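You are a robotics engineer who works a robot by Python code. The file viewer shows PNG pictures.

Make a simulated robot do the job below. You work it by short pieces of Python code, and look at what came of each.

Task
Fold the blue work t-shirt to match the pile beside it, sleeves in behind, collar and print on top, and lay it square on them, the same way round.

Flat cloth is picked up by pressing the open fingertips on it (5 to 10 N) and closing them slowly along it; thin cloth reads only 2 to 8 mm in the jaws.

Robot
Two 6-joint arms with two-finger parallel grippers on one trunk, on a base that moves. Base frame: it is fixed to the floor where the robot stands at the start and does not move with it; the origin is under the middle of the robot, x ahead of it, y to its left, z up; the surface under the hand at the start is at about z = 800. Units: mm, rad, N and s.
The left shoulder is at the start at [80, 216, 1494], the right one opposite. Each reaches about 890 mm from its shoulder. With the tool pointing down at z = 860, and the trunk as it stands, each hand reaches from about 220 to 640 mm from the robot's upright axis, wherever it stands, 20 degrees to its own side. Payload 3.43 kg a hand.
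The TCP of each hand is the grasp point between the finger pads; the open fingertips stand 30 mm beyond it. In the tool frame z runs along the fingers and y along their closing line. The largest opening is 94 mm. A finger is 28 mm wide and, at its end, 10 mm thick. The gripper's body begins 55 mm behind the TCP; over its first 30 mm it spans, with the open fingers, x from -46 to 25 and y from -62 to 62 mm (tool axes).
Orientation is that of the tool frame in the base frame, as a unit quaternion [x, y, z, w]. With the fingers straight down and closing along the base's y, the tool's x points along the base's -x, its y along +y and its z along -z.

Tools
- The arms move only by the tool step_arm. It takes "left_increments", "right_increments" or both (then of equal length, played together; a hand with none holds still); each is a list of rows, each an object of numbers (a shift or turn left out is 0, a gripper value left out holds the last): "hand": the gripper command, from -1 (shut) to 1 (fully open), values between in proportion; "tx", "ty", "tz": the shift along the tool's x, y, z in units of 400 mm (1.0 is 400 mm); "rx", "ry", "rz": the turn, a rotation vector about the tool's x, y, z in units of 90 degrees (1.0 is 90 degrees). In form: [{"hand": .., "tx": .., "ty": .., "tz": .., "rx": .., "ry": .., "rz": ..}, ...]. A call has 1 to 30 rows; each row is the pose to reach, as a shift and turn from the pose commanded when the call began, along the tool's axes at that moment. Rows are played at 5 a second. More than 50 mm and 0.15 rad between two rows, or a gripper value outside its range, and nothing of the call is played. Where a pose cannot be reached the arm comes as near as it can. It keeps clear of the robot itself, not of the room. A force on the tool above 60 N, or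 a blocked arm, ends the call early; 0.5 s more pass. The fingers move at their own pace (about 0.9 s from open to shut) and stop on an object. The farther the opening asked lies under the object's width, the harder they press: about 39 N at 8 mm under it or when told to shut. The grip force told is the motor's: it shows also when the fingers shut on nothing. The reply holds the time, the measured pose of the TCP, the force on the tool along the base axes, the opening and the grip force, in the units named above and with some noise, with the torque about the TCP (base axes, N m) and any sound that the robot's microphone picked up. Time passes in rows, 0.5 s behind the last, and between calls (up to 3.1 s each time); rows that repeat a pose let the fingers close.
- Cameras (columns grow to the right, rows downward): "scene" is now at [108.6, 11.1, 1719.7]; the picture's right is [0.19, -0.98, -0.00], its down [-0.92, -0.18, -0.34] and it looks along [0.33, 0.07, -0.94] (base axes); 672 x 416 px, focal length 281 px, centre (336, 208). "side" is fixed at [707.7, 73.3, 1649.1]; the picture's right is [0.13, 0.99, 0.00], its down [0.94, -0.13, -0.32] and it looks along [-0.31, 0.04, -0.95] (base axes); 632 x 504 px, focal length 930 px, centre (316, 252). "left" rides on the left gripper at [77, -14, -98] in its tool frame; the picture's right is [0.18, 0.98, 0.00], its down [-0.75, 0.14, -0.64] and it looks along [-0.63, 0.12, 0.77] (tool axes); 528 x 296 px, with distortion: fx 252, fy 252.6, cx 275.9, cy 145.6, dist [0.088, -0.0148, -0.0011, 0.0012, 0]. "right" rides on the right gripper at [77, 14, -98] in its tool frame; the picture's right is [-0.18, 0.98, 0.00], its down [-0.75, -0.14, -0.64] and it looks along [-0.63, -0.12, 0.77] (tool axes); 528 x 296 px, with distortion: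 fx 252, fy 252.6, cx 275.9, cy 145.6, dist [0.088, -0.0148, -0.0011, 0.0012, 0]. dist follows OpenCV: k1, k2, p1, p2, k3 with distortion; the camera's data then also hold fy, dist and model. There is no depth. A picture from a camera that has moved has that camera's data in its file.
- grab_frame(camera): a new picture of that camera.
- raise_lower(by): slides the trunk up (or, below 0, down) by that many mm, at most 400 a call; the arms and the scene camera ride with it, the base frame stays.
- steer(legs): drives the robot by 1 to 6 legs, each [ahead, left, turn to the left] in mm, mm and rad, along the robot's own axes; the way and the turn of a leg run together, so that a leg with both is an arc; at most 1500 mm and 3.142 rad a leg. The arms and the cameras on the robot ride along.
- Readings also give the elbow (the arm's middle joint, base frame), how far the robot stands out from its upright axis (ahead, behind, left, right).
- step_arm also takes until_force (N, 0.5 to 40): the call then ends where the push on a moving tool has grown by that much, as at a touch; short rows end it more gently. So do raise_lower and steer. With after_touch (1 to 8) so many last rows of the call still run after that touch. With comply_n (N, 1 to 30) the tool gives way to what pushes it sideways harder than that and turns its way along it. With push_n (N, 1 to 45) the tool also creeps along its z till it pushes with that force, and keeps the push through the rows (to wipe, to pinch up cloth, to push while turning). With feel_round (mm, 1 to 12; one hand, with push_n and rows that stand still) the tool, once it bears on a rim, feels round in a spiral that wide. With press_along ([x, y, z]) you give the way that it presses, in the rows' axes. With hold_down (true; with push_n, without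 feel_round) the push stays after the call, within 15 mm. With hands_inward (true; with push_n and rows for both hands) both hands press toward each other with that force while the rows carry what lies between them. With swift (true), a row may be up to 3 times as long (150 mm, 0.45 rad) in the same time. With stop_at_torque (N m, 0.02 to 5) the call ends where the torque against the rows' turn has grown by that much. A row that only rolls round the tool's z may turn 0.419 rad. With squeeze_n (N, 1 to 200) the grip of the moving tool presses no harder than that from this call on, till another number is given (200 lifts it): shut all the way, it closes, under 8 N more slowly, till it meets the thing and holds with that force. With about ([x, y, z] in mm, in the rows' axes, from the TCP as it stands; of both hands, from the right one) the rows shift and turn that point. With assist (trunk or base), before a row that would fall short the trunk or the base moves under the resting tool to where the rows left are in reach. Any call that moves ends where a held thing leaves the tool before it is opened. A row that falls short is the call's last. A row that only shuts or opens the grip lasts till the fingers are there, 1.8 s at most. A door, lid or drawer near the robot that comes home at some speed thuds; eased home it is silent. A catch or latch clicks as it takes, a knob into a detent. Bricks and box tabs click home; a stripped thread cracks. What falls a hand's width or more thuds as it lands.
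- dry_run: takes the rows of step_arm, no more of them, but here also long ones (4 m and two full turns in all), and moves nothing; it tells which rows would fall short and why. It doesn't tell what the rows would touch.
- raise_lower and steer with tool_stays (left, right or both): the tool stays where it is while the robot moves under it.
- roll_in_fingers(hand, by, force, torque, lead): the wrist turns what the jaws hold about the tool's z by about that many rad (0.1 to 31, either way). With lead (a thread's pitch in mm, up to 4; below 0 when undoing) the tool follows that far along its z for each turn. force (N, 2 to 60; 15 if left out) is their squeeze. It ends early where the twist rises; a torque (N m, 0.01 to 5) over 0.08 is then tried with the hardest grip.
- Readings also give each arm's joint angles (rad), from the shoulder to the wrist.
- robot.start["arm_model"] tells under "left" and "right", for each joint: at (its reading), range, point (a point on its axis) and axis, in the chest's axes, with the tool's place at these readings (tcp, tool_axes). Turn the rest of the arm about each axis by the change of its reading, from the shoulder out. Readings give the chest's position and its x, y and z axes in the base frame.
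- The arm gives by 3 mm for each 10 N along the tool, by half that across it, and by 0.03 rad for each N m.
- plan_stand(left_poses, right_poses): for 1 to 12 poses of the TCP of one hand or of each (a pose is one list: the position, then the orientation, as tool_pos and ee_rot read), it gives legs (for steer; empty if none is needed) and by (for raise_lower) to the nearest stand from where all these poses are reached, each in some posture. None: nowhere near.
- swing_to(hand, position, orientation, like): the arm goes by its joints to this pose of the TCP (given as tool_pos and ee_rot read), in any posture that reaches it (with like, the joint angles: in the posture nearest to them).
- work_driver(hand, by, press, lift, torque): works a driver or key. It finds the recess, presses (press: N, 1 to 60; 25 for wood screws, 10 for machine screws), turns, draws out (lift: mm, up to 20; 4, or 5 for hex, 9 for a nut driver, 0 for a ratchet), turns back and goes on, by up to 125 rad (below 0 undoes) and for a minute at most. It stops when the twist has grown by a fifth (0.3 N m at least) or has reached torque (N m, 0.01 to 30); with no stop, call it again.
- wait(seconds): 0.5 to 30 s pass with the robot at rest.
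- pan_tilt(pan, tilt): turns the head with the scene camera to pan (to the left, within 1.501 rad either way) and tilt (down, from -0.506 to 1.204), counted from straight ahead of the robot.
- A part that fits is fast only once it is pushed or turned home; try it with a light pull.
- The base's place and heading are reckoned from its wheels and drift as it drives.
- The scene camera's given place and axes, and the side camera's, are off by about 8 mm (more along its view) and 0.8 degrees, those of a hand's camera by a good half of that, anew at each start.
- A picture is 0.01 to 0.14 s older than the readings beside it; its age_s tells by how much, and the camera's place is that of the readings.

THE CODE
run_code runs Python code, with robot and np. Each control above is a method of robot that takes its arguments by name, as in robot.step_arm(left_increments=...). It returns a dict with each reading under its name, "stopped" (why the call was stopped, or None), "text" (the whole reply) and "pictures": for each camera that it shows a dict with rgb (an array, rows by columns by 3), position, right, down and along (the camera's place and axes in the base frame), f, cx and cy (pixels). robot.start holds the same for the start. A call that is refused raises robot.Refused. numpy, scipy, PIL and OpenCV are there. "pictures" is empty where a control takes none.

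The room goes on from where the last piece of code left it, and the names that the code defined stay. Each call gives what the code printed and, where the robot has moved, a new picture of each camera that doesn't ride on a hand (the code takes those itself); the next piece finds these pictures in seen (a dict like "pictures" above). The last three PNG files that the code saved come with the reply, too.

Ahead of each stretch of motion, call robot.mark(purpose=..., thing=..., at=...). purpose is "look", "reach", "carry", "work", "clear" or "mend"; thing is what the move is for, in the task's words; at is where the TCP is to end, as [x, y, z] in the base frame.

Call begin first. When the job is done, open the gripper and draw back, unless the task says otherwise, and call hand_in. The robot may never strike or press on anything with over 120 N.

Request:
begin()

```text
The code runs in /workdir/runs/start0.
t: 0.0
left_tool_pos: [476.3, 330.2, 1035.8]
left_ee_rot: [0.0, 1.0, 0.0, -0.001]
left_force: [0.0, 0.0, 0.0]
left_wrist_torque: [0.0, 0.0, 0.0]
left_finger_gap: 94.1
left_gripper_force: 0.0
left_joint angles: [0.291, 0.162, 0.0, 1.852, 0.003, -2.004, -0.29]
left_elbow: [171.0, 243.0, 1142.0]
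right_tool_pos: [553.3, -171.4, 1036.3]
right_ee_rot: [0.0, 1.0, 0.0, 0.0]
right_force: [0.0, 0.0, 0.0]
right_wrist_torque: [0.0, 0.0, 0.0]
right_finger_gap: 94.1
right_gripper_force: 0.0
right_joint angles: [-0.096, 0.328, 0.0, 1.625, -0.002, -1.941, 0.096]
right_elbow: [231.0, -201.0, 1163.0]
trunk travel left (down, up): [-825.0, 15.0]
robot x, y, heading: [2.2, 0.5, 0.001]
stands out: [600.0, 330.0, 390.0, 300.0]
chest position: [18.4, 0.0, 1495.1]
chest axes: [[0.9999, 0.0, -0.0123], [0.0, 1.0, 0.0], [0.0123, 0.0, 0.9999]]
head pan, tilt: [0.19, 1.215]
at 0 s; pictures: scene, side
```

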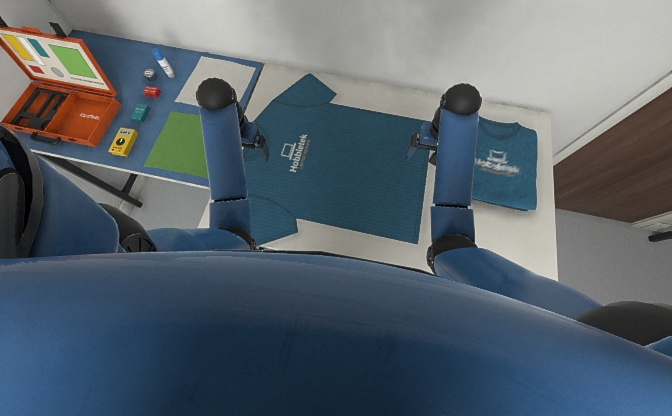

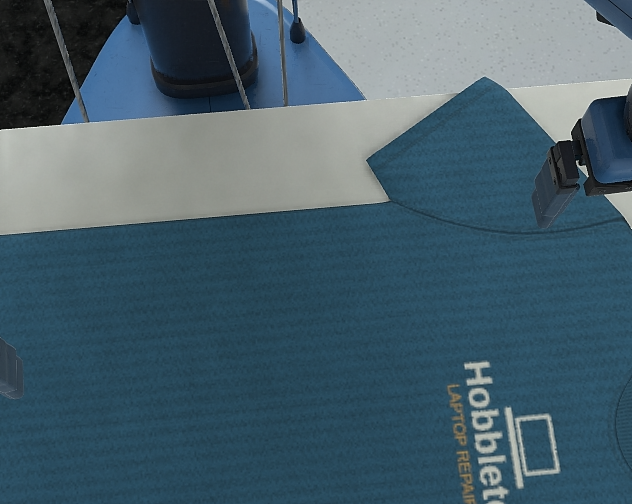

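```python
import numpy as np, cv2, json
from PIL import Image
print(robot.start.keys())
print(robot.start['arm_model'])
P={}
for c in ['scene','side','left','right']:
    r=robot.grab_frame(camera=c)
    print(r.keys())
    P[c]=r['pictures'][c]
    print({k:v for k,v in P[c].items() if k!='rgb'})
Image.fromarray(P['scene']['rgb']).resize((2016,1248),Image.LANCZOS).save('scene.png')
Image.fromarray(P['left']['rgb']).resize((1056,592),Image.LANCZOS).save('left.png')
Image.fromarray(P['right']['rgb']).resize((1056,592),Image.LANCZOS).save('right.png')
```

```text
dict_keys(['stopped', 'text', 't', 'left_tool_pos', 'left_ee_rot', 'left_force', 'left_wrist_torque', 'left_finger_gap', 'left_gripper_force', 'left_joint angles', 'left_elbow', 'right_tool_pos', 'right_ee_rot', 'right_force', 'right_wrist_torque', 'right_finger_gap', 'right_gripper_force', 'right_joint angles', 'right_elbow', 'trunk travel left (down, up)', 'robot x, y, heading', 'stands out', 'chest position', 'chest axes', 'head pan, tilt', 'pictures', 'arm_model'])
{'left': {'at': [0.29164, 0.16319, 0.0, 1.85162, 0.00332, -2.00399, -0.2906], 'range': [[-1.8675, 1.8675], [-1.15192, 2.16421], [0.0, 0.0], [0.03491, 2.56563], [-2.86234, 2.86234], [-2.00713, 2.00713], [-3.00197, 3.00197]], 'point': [[60.4, 215.6, 101.6], [61.6, 215.6, -0.3], [79.9, 220.7, -107.3], [157.3, 243.0, -350.7], [260.3, 274.0, -339.2], [445.9, 330.1, -244.2], [447.6, 330.1, -314.2]], 'axis': [[-0.0123, 0.0, 0.9999], [0.2875, -0.9578, 0.0035], [0.0, 0.0, 0.0], [0.2875, -0.9578, 0.0035], [-0.8596, -0.2597, -0.4401], [0.2862, -0.9582, 0.0064], [-0.0234, -0.0003, 0.9997]], 'slides': [False, False, False, False, False, False, False], 'tcp': [450.7, 330.1, -449.1], 'tool_axes': [[-0.9997, 0.0003, -0.0234], [0.0003, 1.0, 0.0003], [0.0234, 0.0003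, -0.9997]]}, 'right': {'at': [-0.09617, 0.3283, 0.0, 1.62455, -0.00105, -1.94133, 0.09582], 'range': [[-1.8675, 1.8675], [-1.15192, 2.16421], [0.0, 0.0], [0.03491, 2.56563], [-2.86234, 2.86234], [-2.00713, 2.00713], [-3.00197, 3.00197]], 'point': [[60.4, -215.7, 101.6], [61.6, -215.7, -0.3], [97.8, -212.3, -102.8], [216.9, -201.1, -329.5], [324.4, -190.7, -324.7], [522.9, -171.5, -241.8], [524.5, -171.5, -311.7]], 'axis': [[0.0123, 0.0, -0.9999], [0.0959, -0.9954, 0.0011], [0.0, 0.0, 0.0], [0.0959, -0.9954, 0.0011], [0.919, 0.089, 0.3841], [0.0955, -0.9954, 0.0022], [0.0238, 0.0001, -0.9997]], 'slides': [False, False, False, False, False, False, False], 'tcp': [527.7, -171.5, -446.7], 'tool_axes': [[-0.9997, 0.0001, -0.0238], [0.0001, 1.0, 0.0001], [0.0238, 0.0001, -0.9997]]}}
dict_keys(['stopped', 'text', 'taken', 'pictures'])
{'position': array([ 108.6,   11.1, 1719.7]), 'right': array([ 0.1891, -0.982 , -0.0023]), 'down': array([-0.9245, -0.1772, -0.3376]), 'along': array([ 0.3311,  0.066 , -0.9413]), 'f': 280.9, 'cx': 336.0, 'cy': 208.0, 'age_s': 0.027}
dict_keys(['stopped', 'text', 'taken', 'pictures'])
{'position': array([ 707.7,   73.3, 1649.1]), 'right': array([0.1323, 0.9912, 0.    ]), 'down': array([ 0.9399, -0.1255, -0.3177]), 'along': array([-0.3149,  0.042 , -0.9482]), 'f': 929.5, 'cx': 316.0, 'cy': 252.0, 'age_s': 0.036}
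dict_keys(['stopped', 'text', 'taken', 'pictures'])
{'position': array([ 398.7,  315.8, 1133.4]), 'right': array([-0.1851,  0.9828,  0.    ]), 'down': array([0.7548, 0.1421, 0.6403]), 'along': array([ 0.6293,  0.1186, -0.768 ]), 'f': 252.0, 'cx': 275.9, 'cy': 145.6, 'fy': 252.6, 'dist': array([ 0.088 , -0.0148, -0.0011,  0.0012,  0.    ]), 'model': 'radial', 'age_s': 0.041}
dict_keys(['stopped', 'text', 'taken', 'pictures'])
{'position': array([ 475.9, -156.7, 1135.1]), 'right': array([ 0.183 ,  0.9831, -0.001 ]), 'down': array([ 0.7549, -0.1399,  0.6408]), 'along': array([ 0.6298, -0.1181, -0.7677]), 'f': 252.0, 'cx': 275.9, 'cy': 145.6, 'fy': 252.6, 'dist': array([ 0.088 , -0.0148, -0.0011,  0.0012,  0.    ]), 'model': 'radial', 'age_s': 0.028}
at 0 s; pictures: left.png, right.png
```

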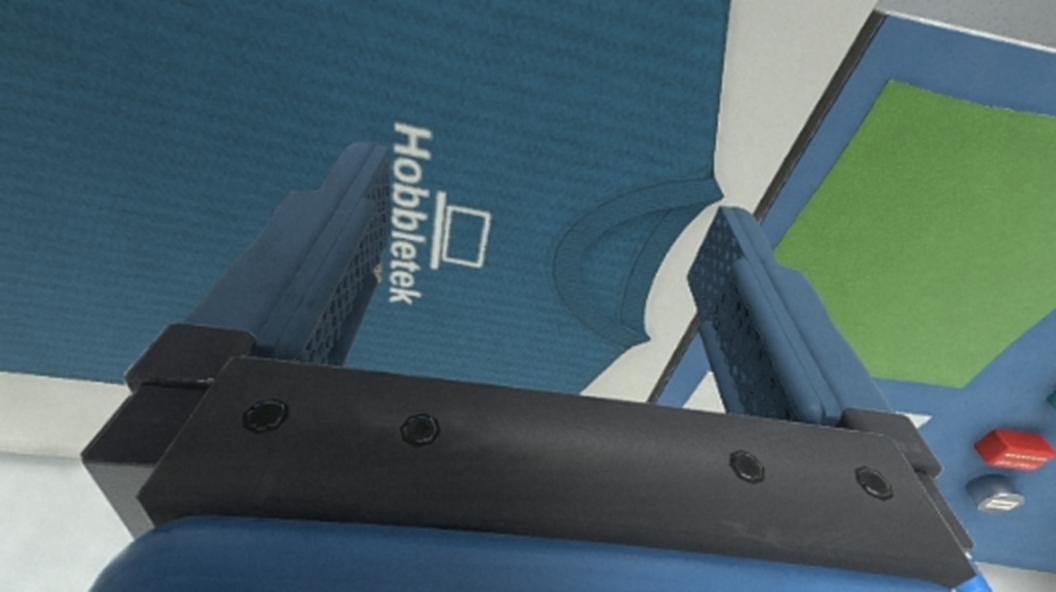

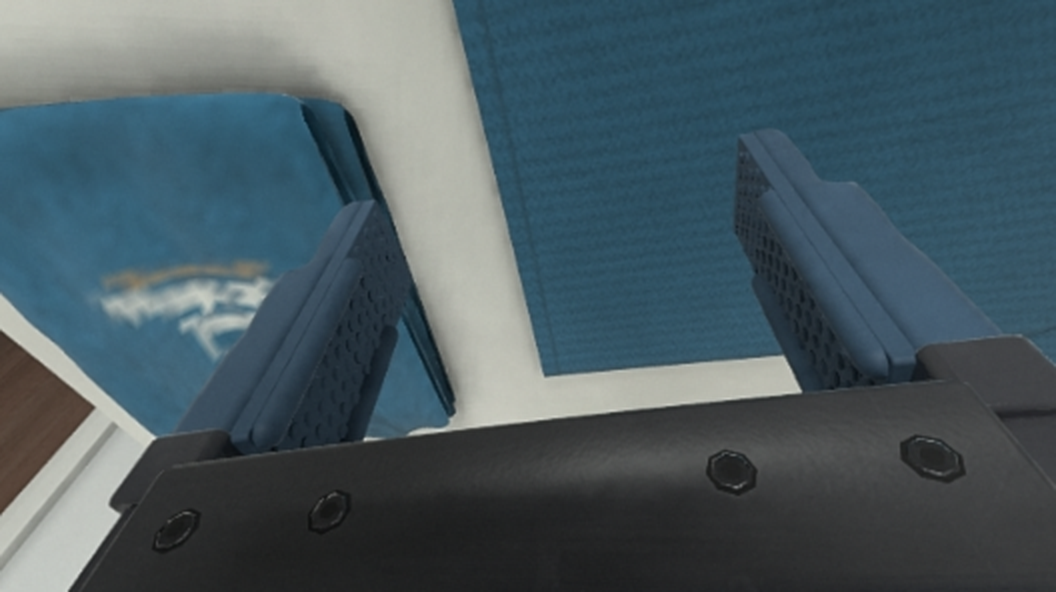

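View /workdir/runs/start0/scene.png

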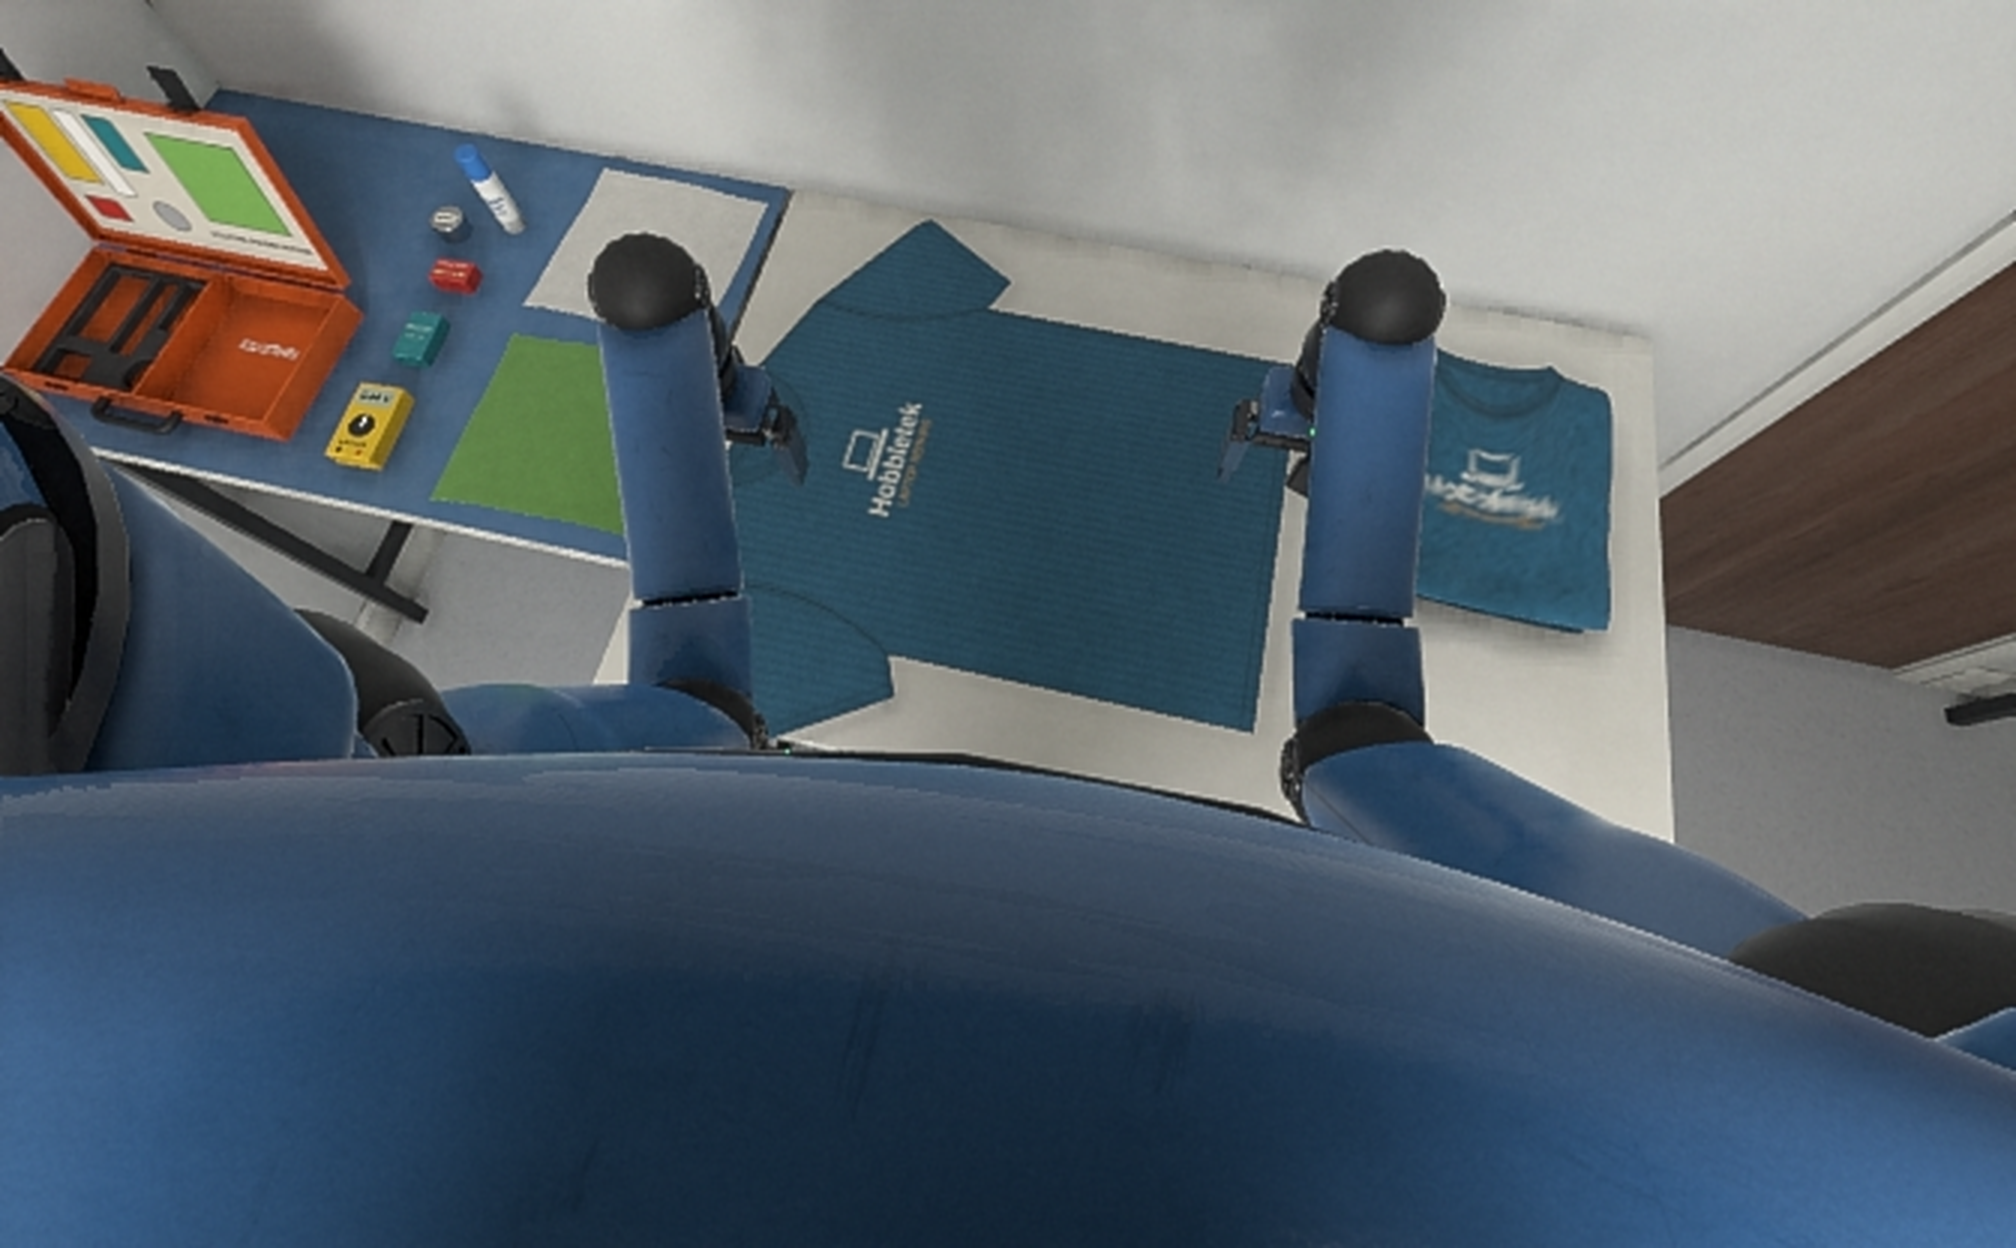

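```python
def proj(cam,X):
    X=np.asarray(X,float); d=X-cam['position']
    x=d@cam['right']; y=d@cam['down']; z=d@cam['along']
    x=x/z;y=y/z
    if 'dist' in cam:
        k1,k2,p1,p2,k3=cam['dist']; r2=x*x+y*y
        rad=1+k1*r2+k2*r2*r2+k3*r2**3
        xd=x*rad+2*p1*x*y+p2*(r2+2*x*x); yd=y*rad+p1*(r2+2*y*y)+2*p2*x*y
        bad=(r2>2.2)|(z<=0)
        x=np.where(bad,-10,xd);y=np.where(bad,-10,yd)
    return np.stack([cam['cx']+cam['f']*x,cam['cy']+cam.get('fy',cam['f'])*y],-1)
def ray(cam,u,v):
    if 'dist' in cam:
        K=np.array([[cam['f'],0,cam['cx']],[0,cam['fy'],cam['cy']],[0,0,1]])
        x,y=cv2.undistortPoints(np.array([[[u,v]]],float),K,np.array(cam['dist']))[0,0]
    else:
        x=(u-cam['cx'])/cam['f'];y=(v-cam['cy'])/cam['f']
    return cam['along']+x*cam['right']+y*cam['down']
def bp(cam,u,v,z=800):
    d=ray(cam,u,v); return cam['position']+d*(z-cam['position'][2])/d[2]
def ortho(cam,z=800,xr=(150,1000),yr=(-800,600),s=1.0,grid=True,name=None,step=100):
    xs=np.arange(xr[1],xr[0],-1/s); ys=np.arange(yr[1],yr[0],-1/s)
    Y,X=np.meshgrid(ys,xs)
    uv=proj(cam,np.stack([X,Y,np.full_like(X,z)],-1)).astype(np.float32)
    im=cv2.remap(np.ascontiguousarray(cam['rgb']),uv[...,0],uv[...,1],cv2.INTER_CUBIC)
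    if grid:
        ov=im.copy()
        for x in range(int(np.ceil(xr[0]/step)*step),int(xr[1]),step):
            r=int((xr[1]-x)*s); cv2.line(ov,(0,r),(im.shape[1],r),(255,255,0),1); cv2.putText(im,str(x),(2,r-2),0,0.45,(255,0,0),1);cv2.putText(ov,str(x),(2,r-2),0,0.45,(255,0,0),1)
        for y in range(int(np.ceil(yr[0]/step)*step),int(yr[1]),step):
            c=int((yr[1]-y)*s); cv2.line(ov,(c,0),(c,im.shape[0]),(255,255,0),1); cv2.putText(im,str(y),(c+2,12),0,0.45,(255,0,0),1);cv2.putText(ov,str(y),(c+2,12),0,0.45,(255,0,0),1)
        im=cv2.addWeighted(im,0.7,ov,0.3,0)
    if name: Image.fromarray(im).save(name)
    return im
P0=dict(P)
ortho(P['scene'],name='o_scene.png',s=1.2)
a=ortho(P['side'],s=1.2);b=ortho(P['left'],s=1.2);c=ortho(P['right'],s=1.2)
Image.fromarray(a).save('o_side.png')
m=b.copy(); m[:,600:]=c[:,600:]
Image.fromarray(m).save('o_hands.png')
```

```text
at 0 s; pictures: o_scene.png, o_side.png, o_hands.png
```

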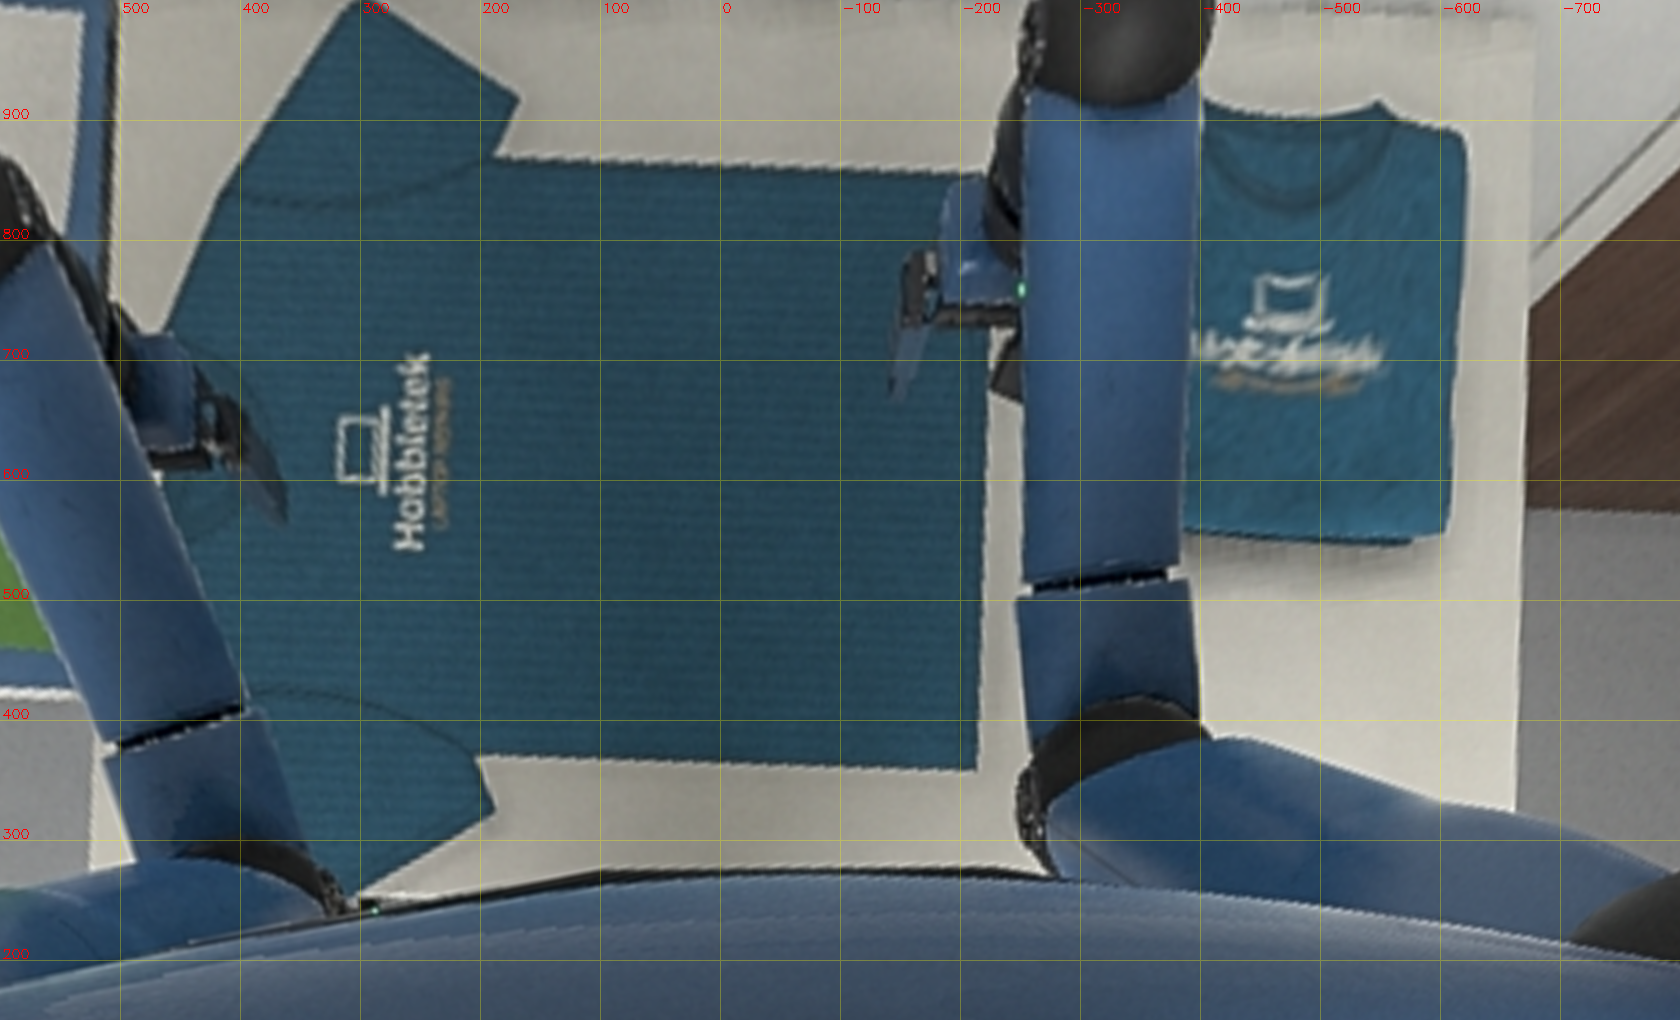

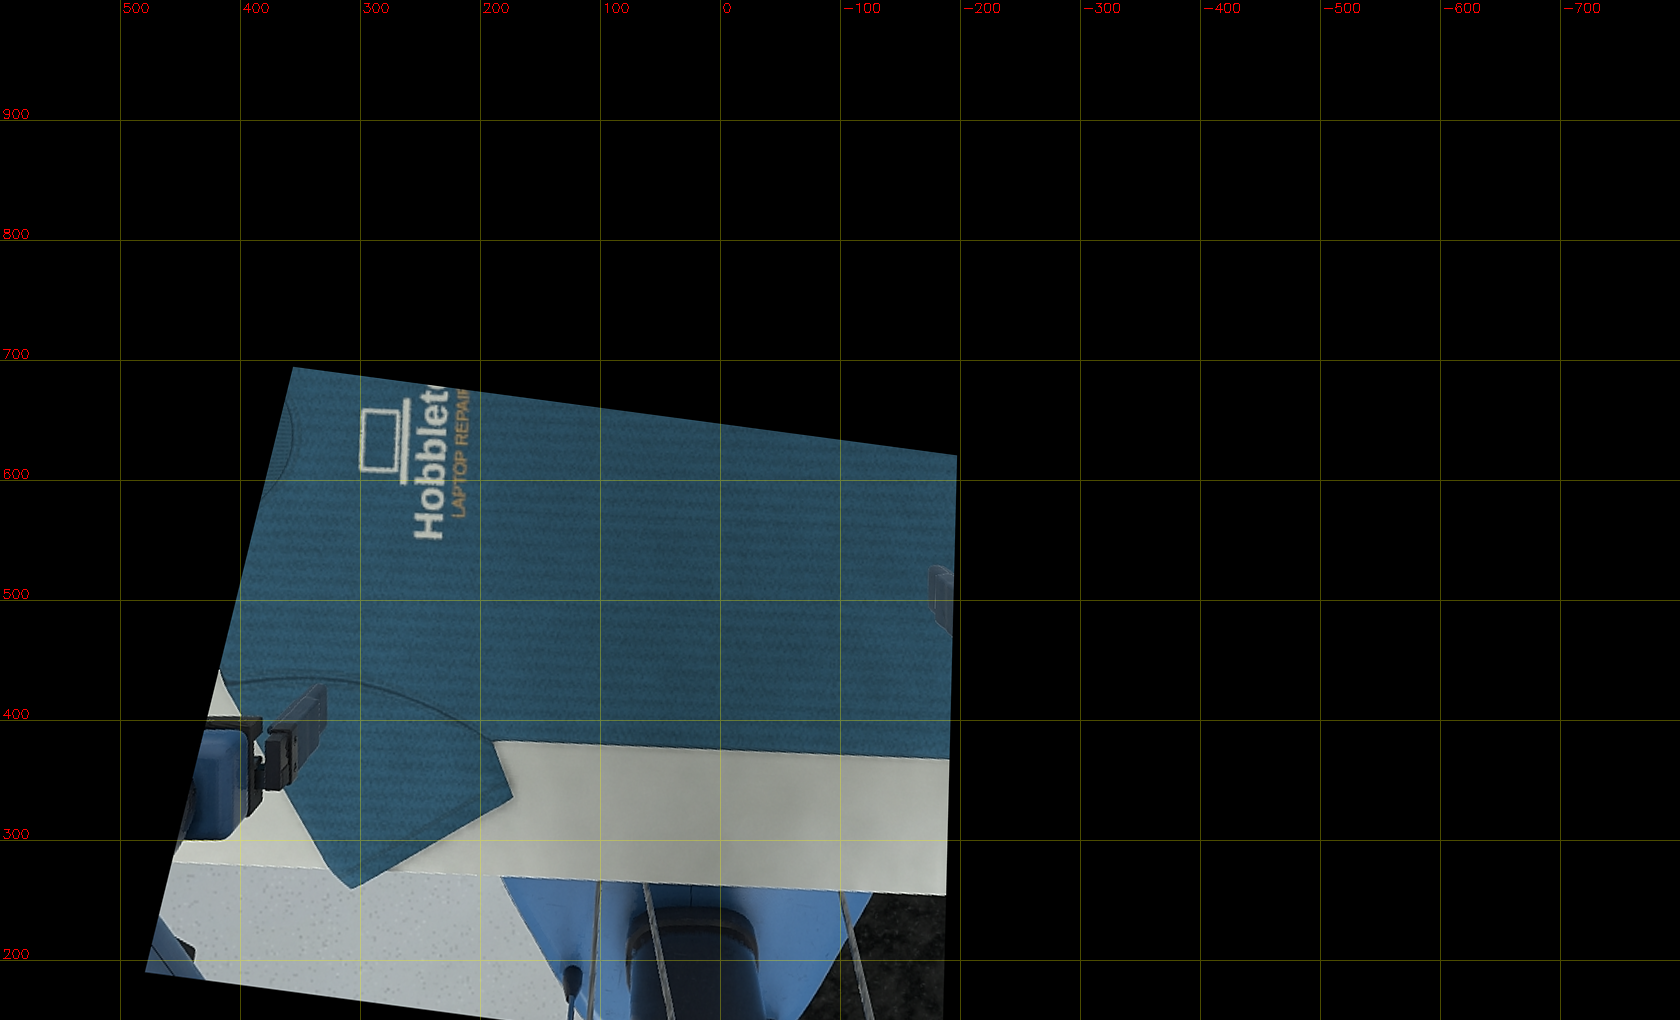

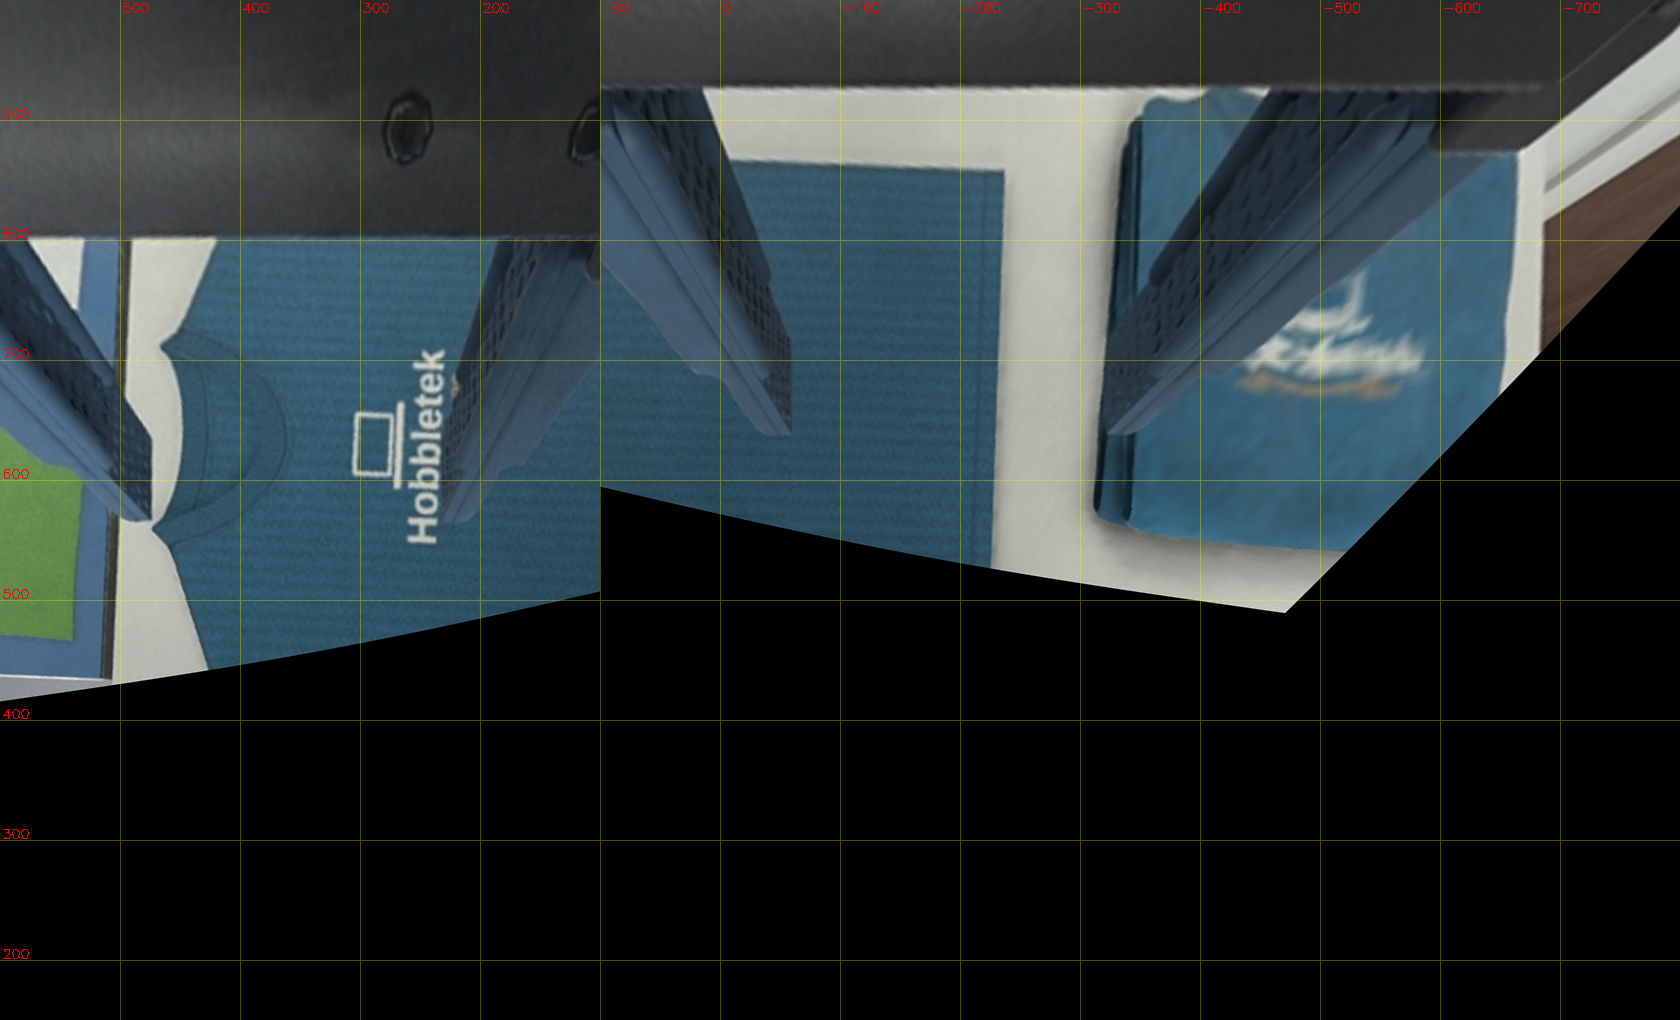

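```python
from scipy.spatial.transform import Rotation as Rot, Slerp
from scipy.optimize import least_squares
AM=robot.start['arm_model']
def fk(hand,q,chest_p,chest_R):
    m=AM[hand]; R=np.eye(3); t=np.zeros(3); pts=[]
    for i in range(7):
        p=np.array(m['point'][i]); a=np.array(m['axis'][i]); pts.append(R@p+t)
        if np.linalg.norm(a)<0.1: continue
        Ri=Rot.from_rotvec(a/np.linalg.norm(a)*(q[i]-m['at'][i])).as_matrix()
        t=t+R@(p-Ri@p); R=R@Ri
    tcp=R@np.array(m['tcp'])+t; ax=R@np.array(m['tool_axes']).T
    return chest_R@tcp+chest_p, chest_R@ax, np.array([chest_R@p+chest_p for p in pts])
CP0=np.array(robot.start['chest position']); CR0=np.array(robot.start['chest axes']).T
for h in ['left','right']:
    print(fk(h,robot.start[h+'_joint angles'],CP0,CR0))
def chest(bx=0,by=0,th=0,dz=0):
    Rz=Rot.from_euler('z',th).as_matrix()
    return Rz@(CP0-np.array([2.2,0.5,0]))+np.array([bx,by,dz]), Rz@CR0
Rdown=np.array([[-1,0,0],[0,1,0],[0,0,-1.]])
def ori(yaw=0,fwd=0,side=0):
    # yaw about base z, then tilt: fwd>0 points the fingers toward +x, side>0 toward +y (degrees)
    return Rot.from_euler('x',side,degrees=True).as_matrix()@Rot.from_euler('y',-fwd,degrees=True).as_matrix()@Rot.from_euler('z',yaw,degrees=True).as_matrix()@Rdown
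def ik(hand,p,R,ch,q0=None):
    m=AM[hand]; idx=[0,1,3,4,5,6]; rg=np.array(m['range'])[idx]
    q0=np.array(m['at'] if q0 is None else q0)
    def f(x):
        q=np.zeros(7);q[idx]=x
        a,b,_=fk(hand,q,*ch)
        return np.r_[a-p,200*Rot.from_matrix(b@R.T).as_rotvec()]
    s=least_squares(f,np.clip(q0[idx],rg[:,0]+1e-4,rg[:,1]-1e-4),bounds=(rg[:,0],rg[:,1]))
    q=np.zeros(7);q[idx]=s.x
    return q,np.linalg.norm(s.fun),fk(hand,q,*ch)[2]
np.set_printoptions(precision=2,suppress=True,linewidth=160)
for dz in [0,-80,-150,-250]:
    print('dz',dz)
    for z in [830,950,1070,1200]:
        ok=[x for x in range(280,860,20) if ik('left',np.array([x,320,z]),ori(-90),chest(0,0,0,dz))[1]<1]
        print(z,ok[:1],ok[-1:])
Image.fromarray(P['scene']['rgb'][100:230,440:570]).resize((1170,1170),Image.BICUBIC).save('pile.png')
Image.fromarray(P['side']['rgb']).resize((1264,1008),Image.BICUBIC).save('side.png')
```

```text
(array([ 463.10519753,  329.76720841, 1040.1409218 ]), array([[-9.99897137e-01,  2.06648727e-04,  1.02331180e-02],
       [ 2.03095028e-04,  1.00000001e+00,  3.35993176e-04],
       [-1.02331401e-02,  3.31015886e-04, -9.99897101e-01]]), array([[  80.04364   ,  215.6       , 1595.94692   ],
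       [  79.99015001,  215.60003423, 1494.04235   ],
       [  96.85324677,  220.65255633, 1386.80693566],
       [ 170.98736273,  242.82150455, 1142.38700319],
       [ 274.14623582,  273.75786345, 1152.5317215 ],
       [ 461.00390833,  329.75986771, 1245.08137361],
       [ 461.7819326 ,  329.7623571 , 1175.06676156]]))
(array([ 540.56410099, -171.76033225, 1041.95606915]), array([[-9.99885830e-01,  8.05088169e-04,  1.20633618e-02],
       [ 7.93872997e-04,  9.99999419e-01, -7.37736251e-04],
       [-1.20639569e-02, -7.30481070e-04, -9.99885880e-01]]), array([[  80.04364   , -215.7       , 1595.94692   ],
       [  79.99015   , -215.69999091, 1494.04235   ],
       [ 114.89561717, -212.30888593, 1391.09681443],
       [ 231.12906564, -201.13520784, 1162.91951339],
       [ 338.67860176, -190.75354298, 1166.41299084],
       [ 538.16966571, -171.58867278, 1246.89323384],
       [ 538.94903083, -171.64721389, 1176.98099536]]))
dz 0
830 [280] [560]
950 [280] [660]
1070 [560] [700]
1200 [700] [740]
dz -80
830 [280] [620]
950 [280] [700]
1070 [660] [740]
1200 [720] [740]
dz -150
830 [280] [680]
950 [600] [720]
1070 [700] [740]
1200 [740] [740]
dz -250
830 [560] [720]
950 [700] [740]
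1070 [740] [740]
1200 [] []
at 0 s; pictures: pile.png, side.png
```

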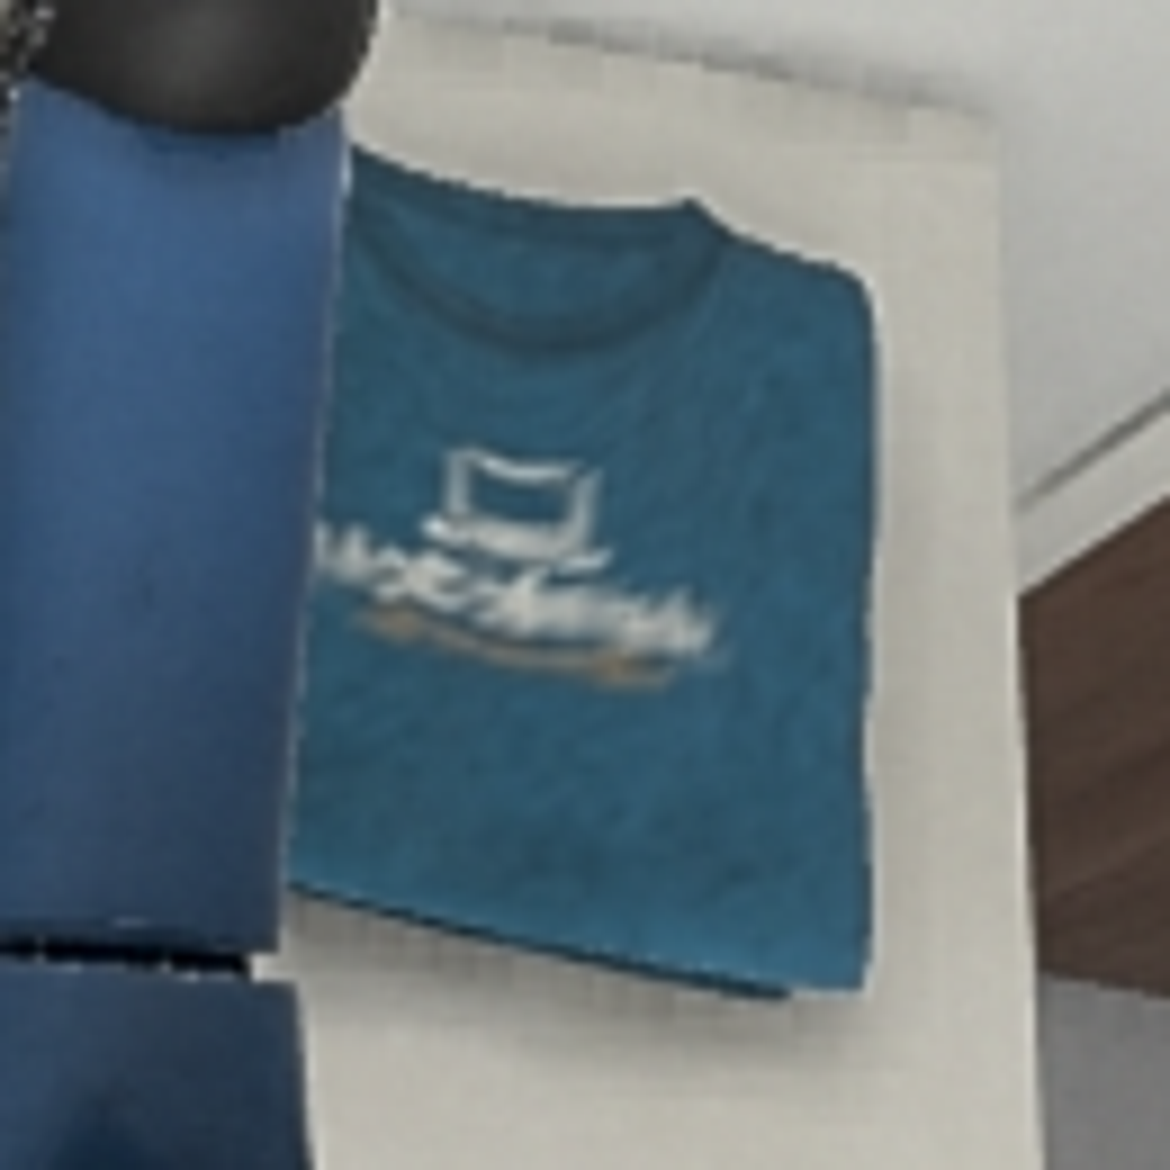

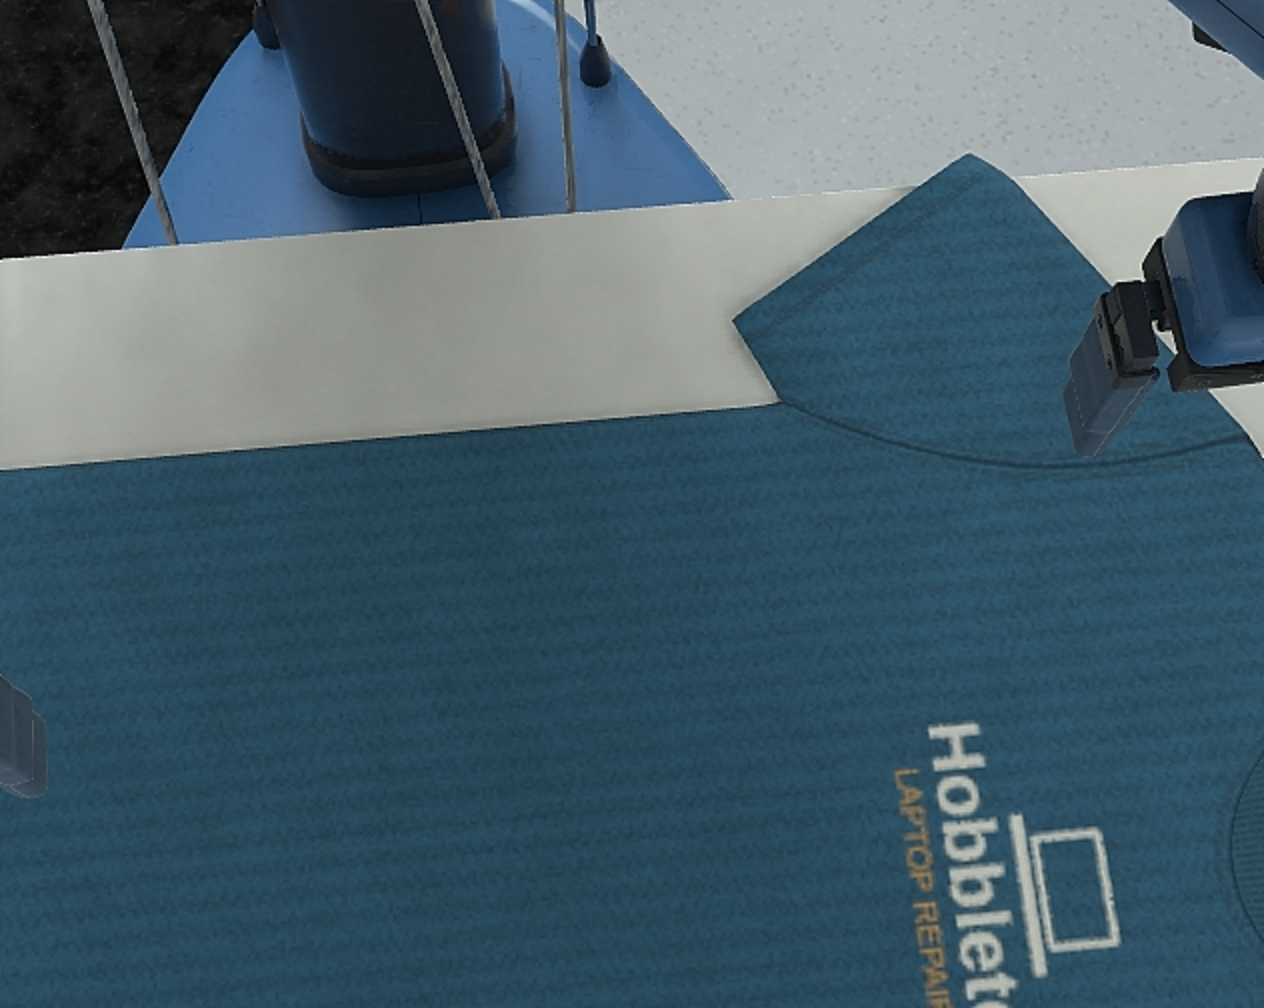

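```python
def crop(cam,u0,v0,w,h,k,name=None,pts=None):
    im=cv2.resize(np.ascontiguousarray(cam['rgb'][v0:v0+h,u0:u0+w]),(w*k,h*k),interpolation=cv2.INTER_CUBIC)
    for u in range((u0//10+1)*10,u0+w,10):
        c=int((u-u0+.5)*k); cv2.line(im,(c,0),(c,8),(255,255,0),1); cv2.putText(im,str(u),(c-12,22),0,0.4,(255,255,0),1)
    for v in range((v0//10+1)*10,v0+h,10):
        r=int((v-v0+.5)*k); cv2.line(im,(0,r),(8,r),(255,255,0),1); cv2.putText(im,str(v),(10,r+4),0,0.4,(255,255,0),1)
    if pts is not None:
        for p in proj(cam,np.array(pts)):
            cv2.circle(im,(int((p[0]-u0+.5)*k),int((p[1]-v0+.5)*k)),3,(255,0,0),-1)
    if name: Image.fromarray(im).save(name)
    return im
def tips(p,R,gap):
    return [np.array(p)+R@np.array([sx*10,sy*(gap/2+t),30]) for sx in(-1,1) for sy in (-1,1) for t in (0,8)]
S=robot.start
tl=tips(S['left_tool_pos'],Rdown,94);tr=tips(S['right_tool_pos'],Rdown,94)
a=crop(P['scene'],230,110,100,80,8,pts=tl+tr);b=crop(P['scene'],380,110,100,80,8,pts=tl+tr)
Image.fromarray(np.hstack([a,b])).save('c1.png')
a=crop(P['side'],500,160,100,80,8,pts=tl+tr);b=crop(P['side'],0,330,100,80,8,pts=tl+tr)
Image.fromarray(np.hstack([a,b])).save('c2.png')
a=crop(P['left'],150,50,260,140,5,pts=tl+tr);b=crop(P['right'],150,50,260,140,5,pts=tl+tr)
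Image.fromarray(np.vstack([a,b])).save('c3.png')
```

```text
at 0 s; pictures: c1.png, c2.png, c3.png
```

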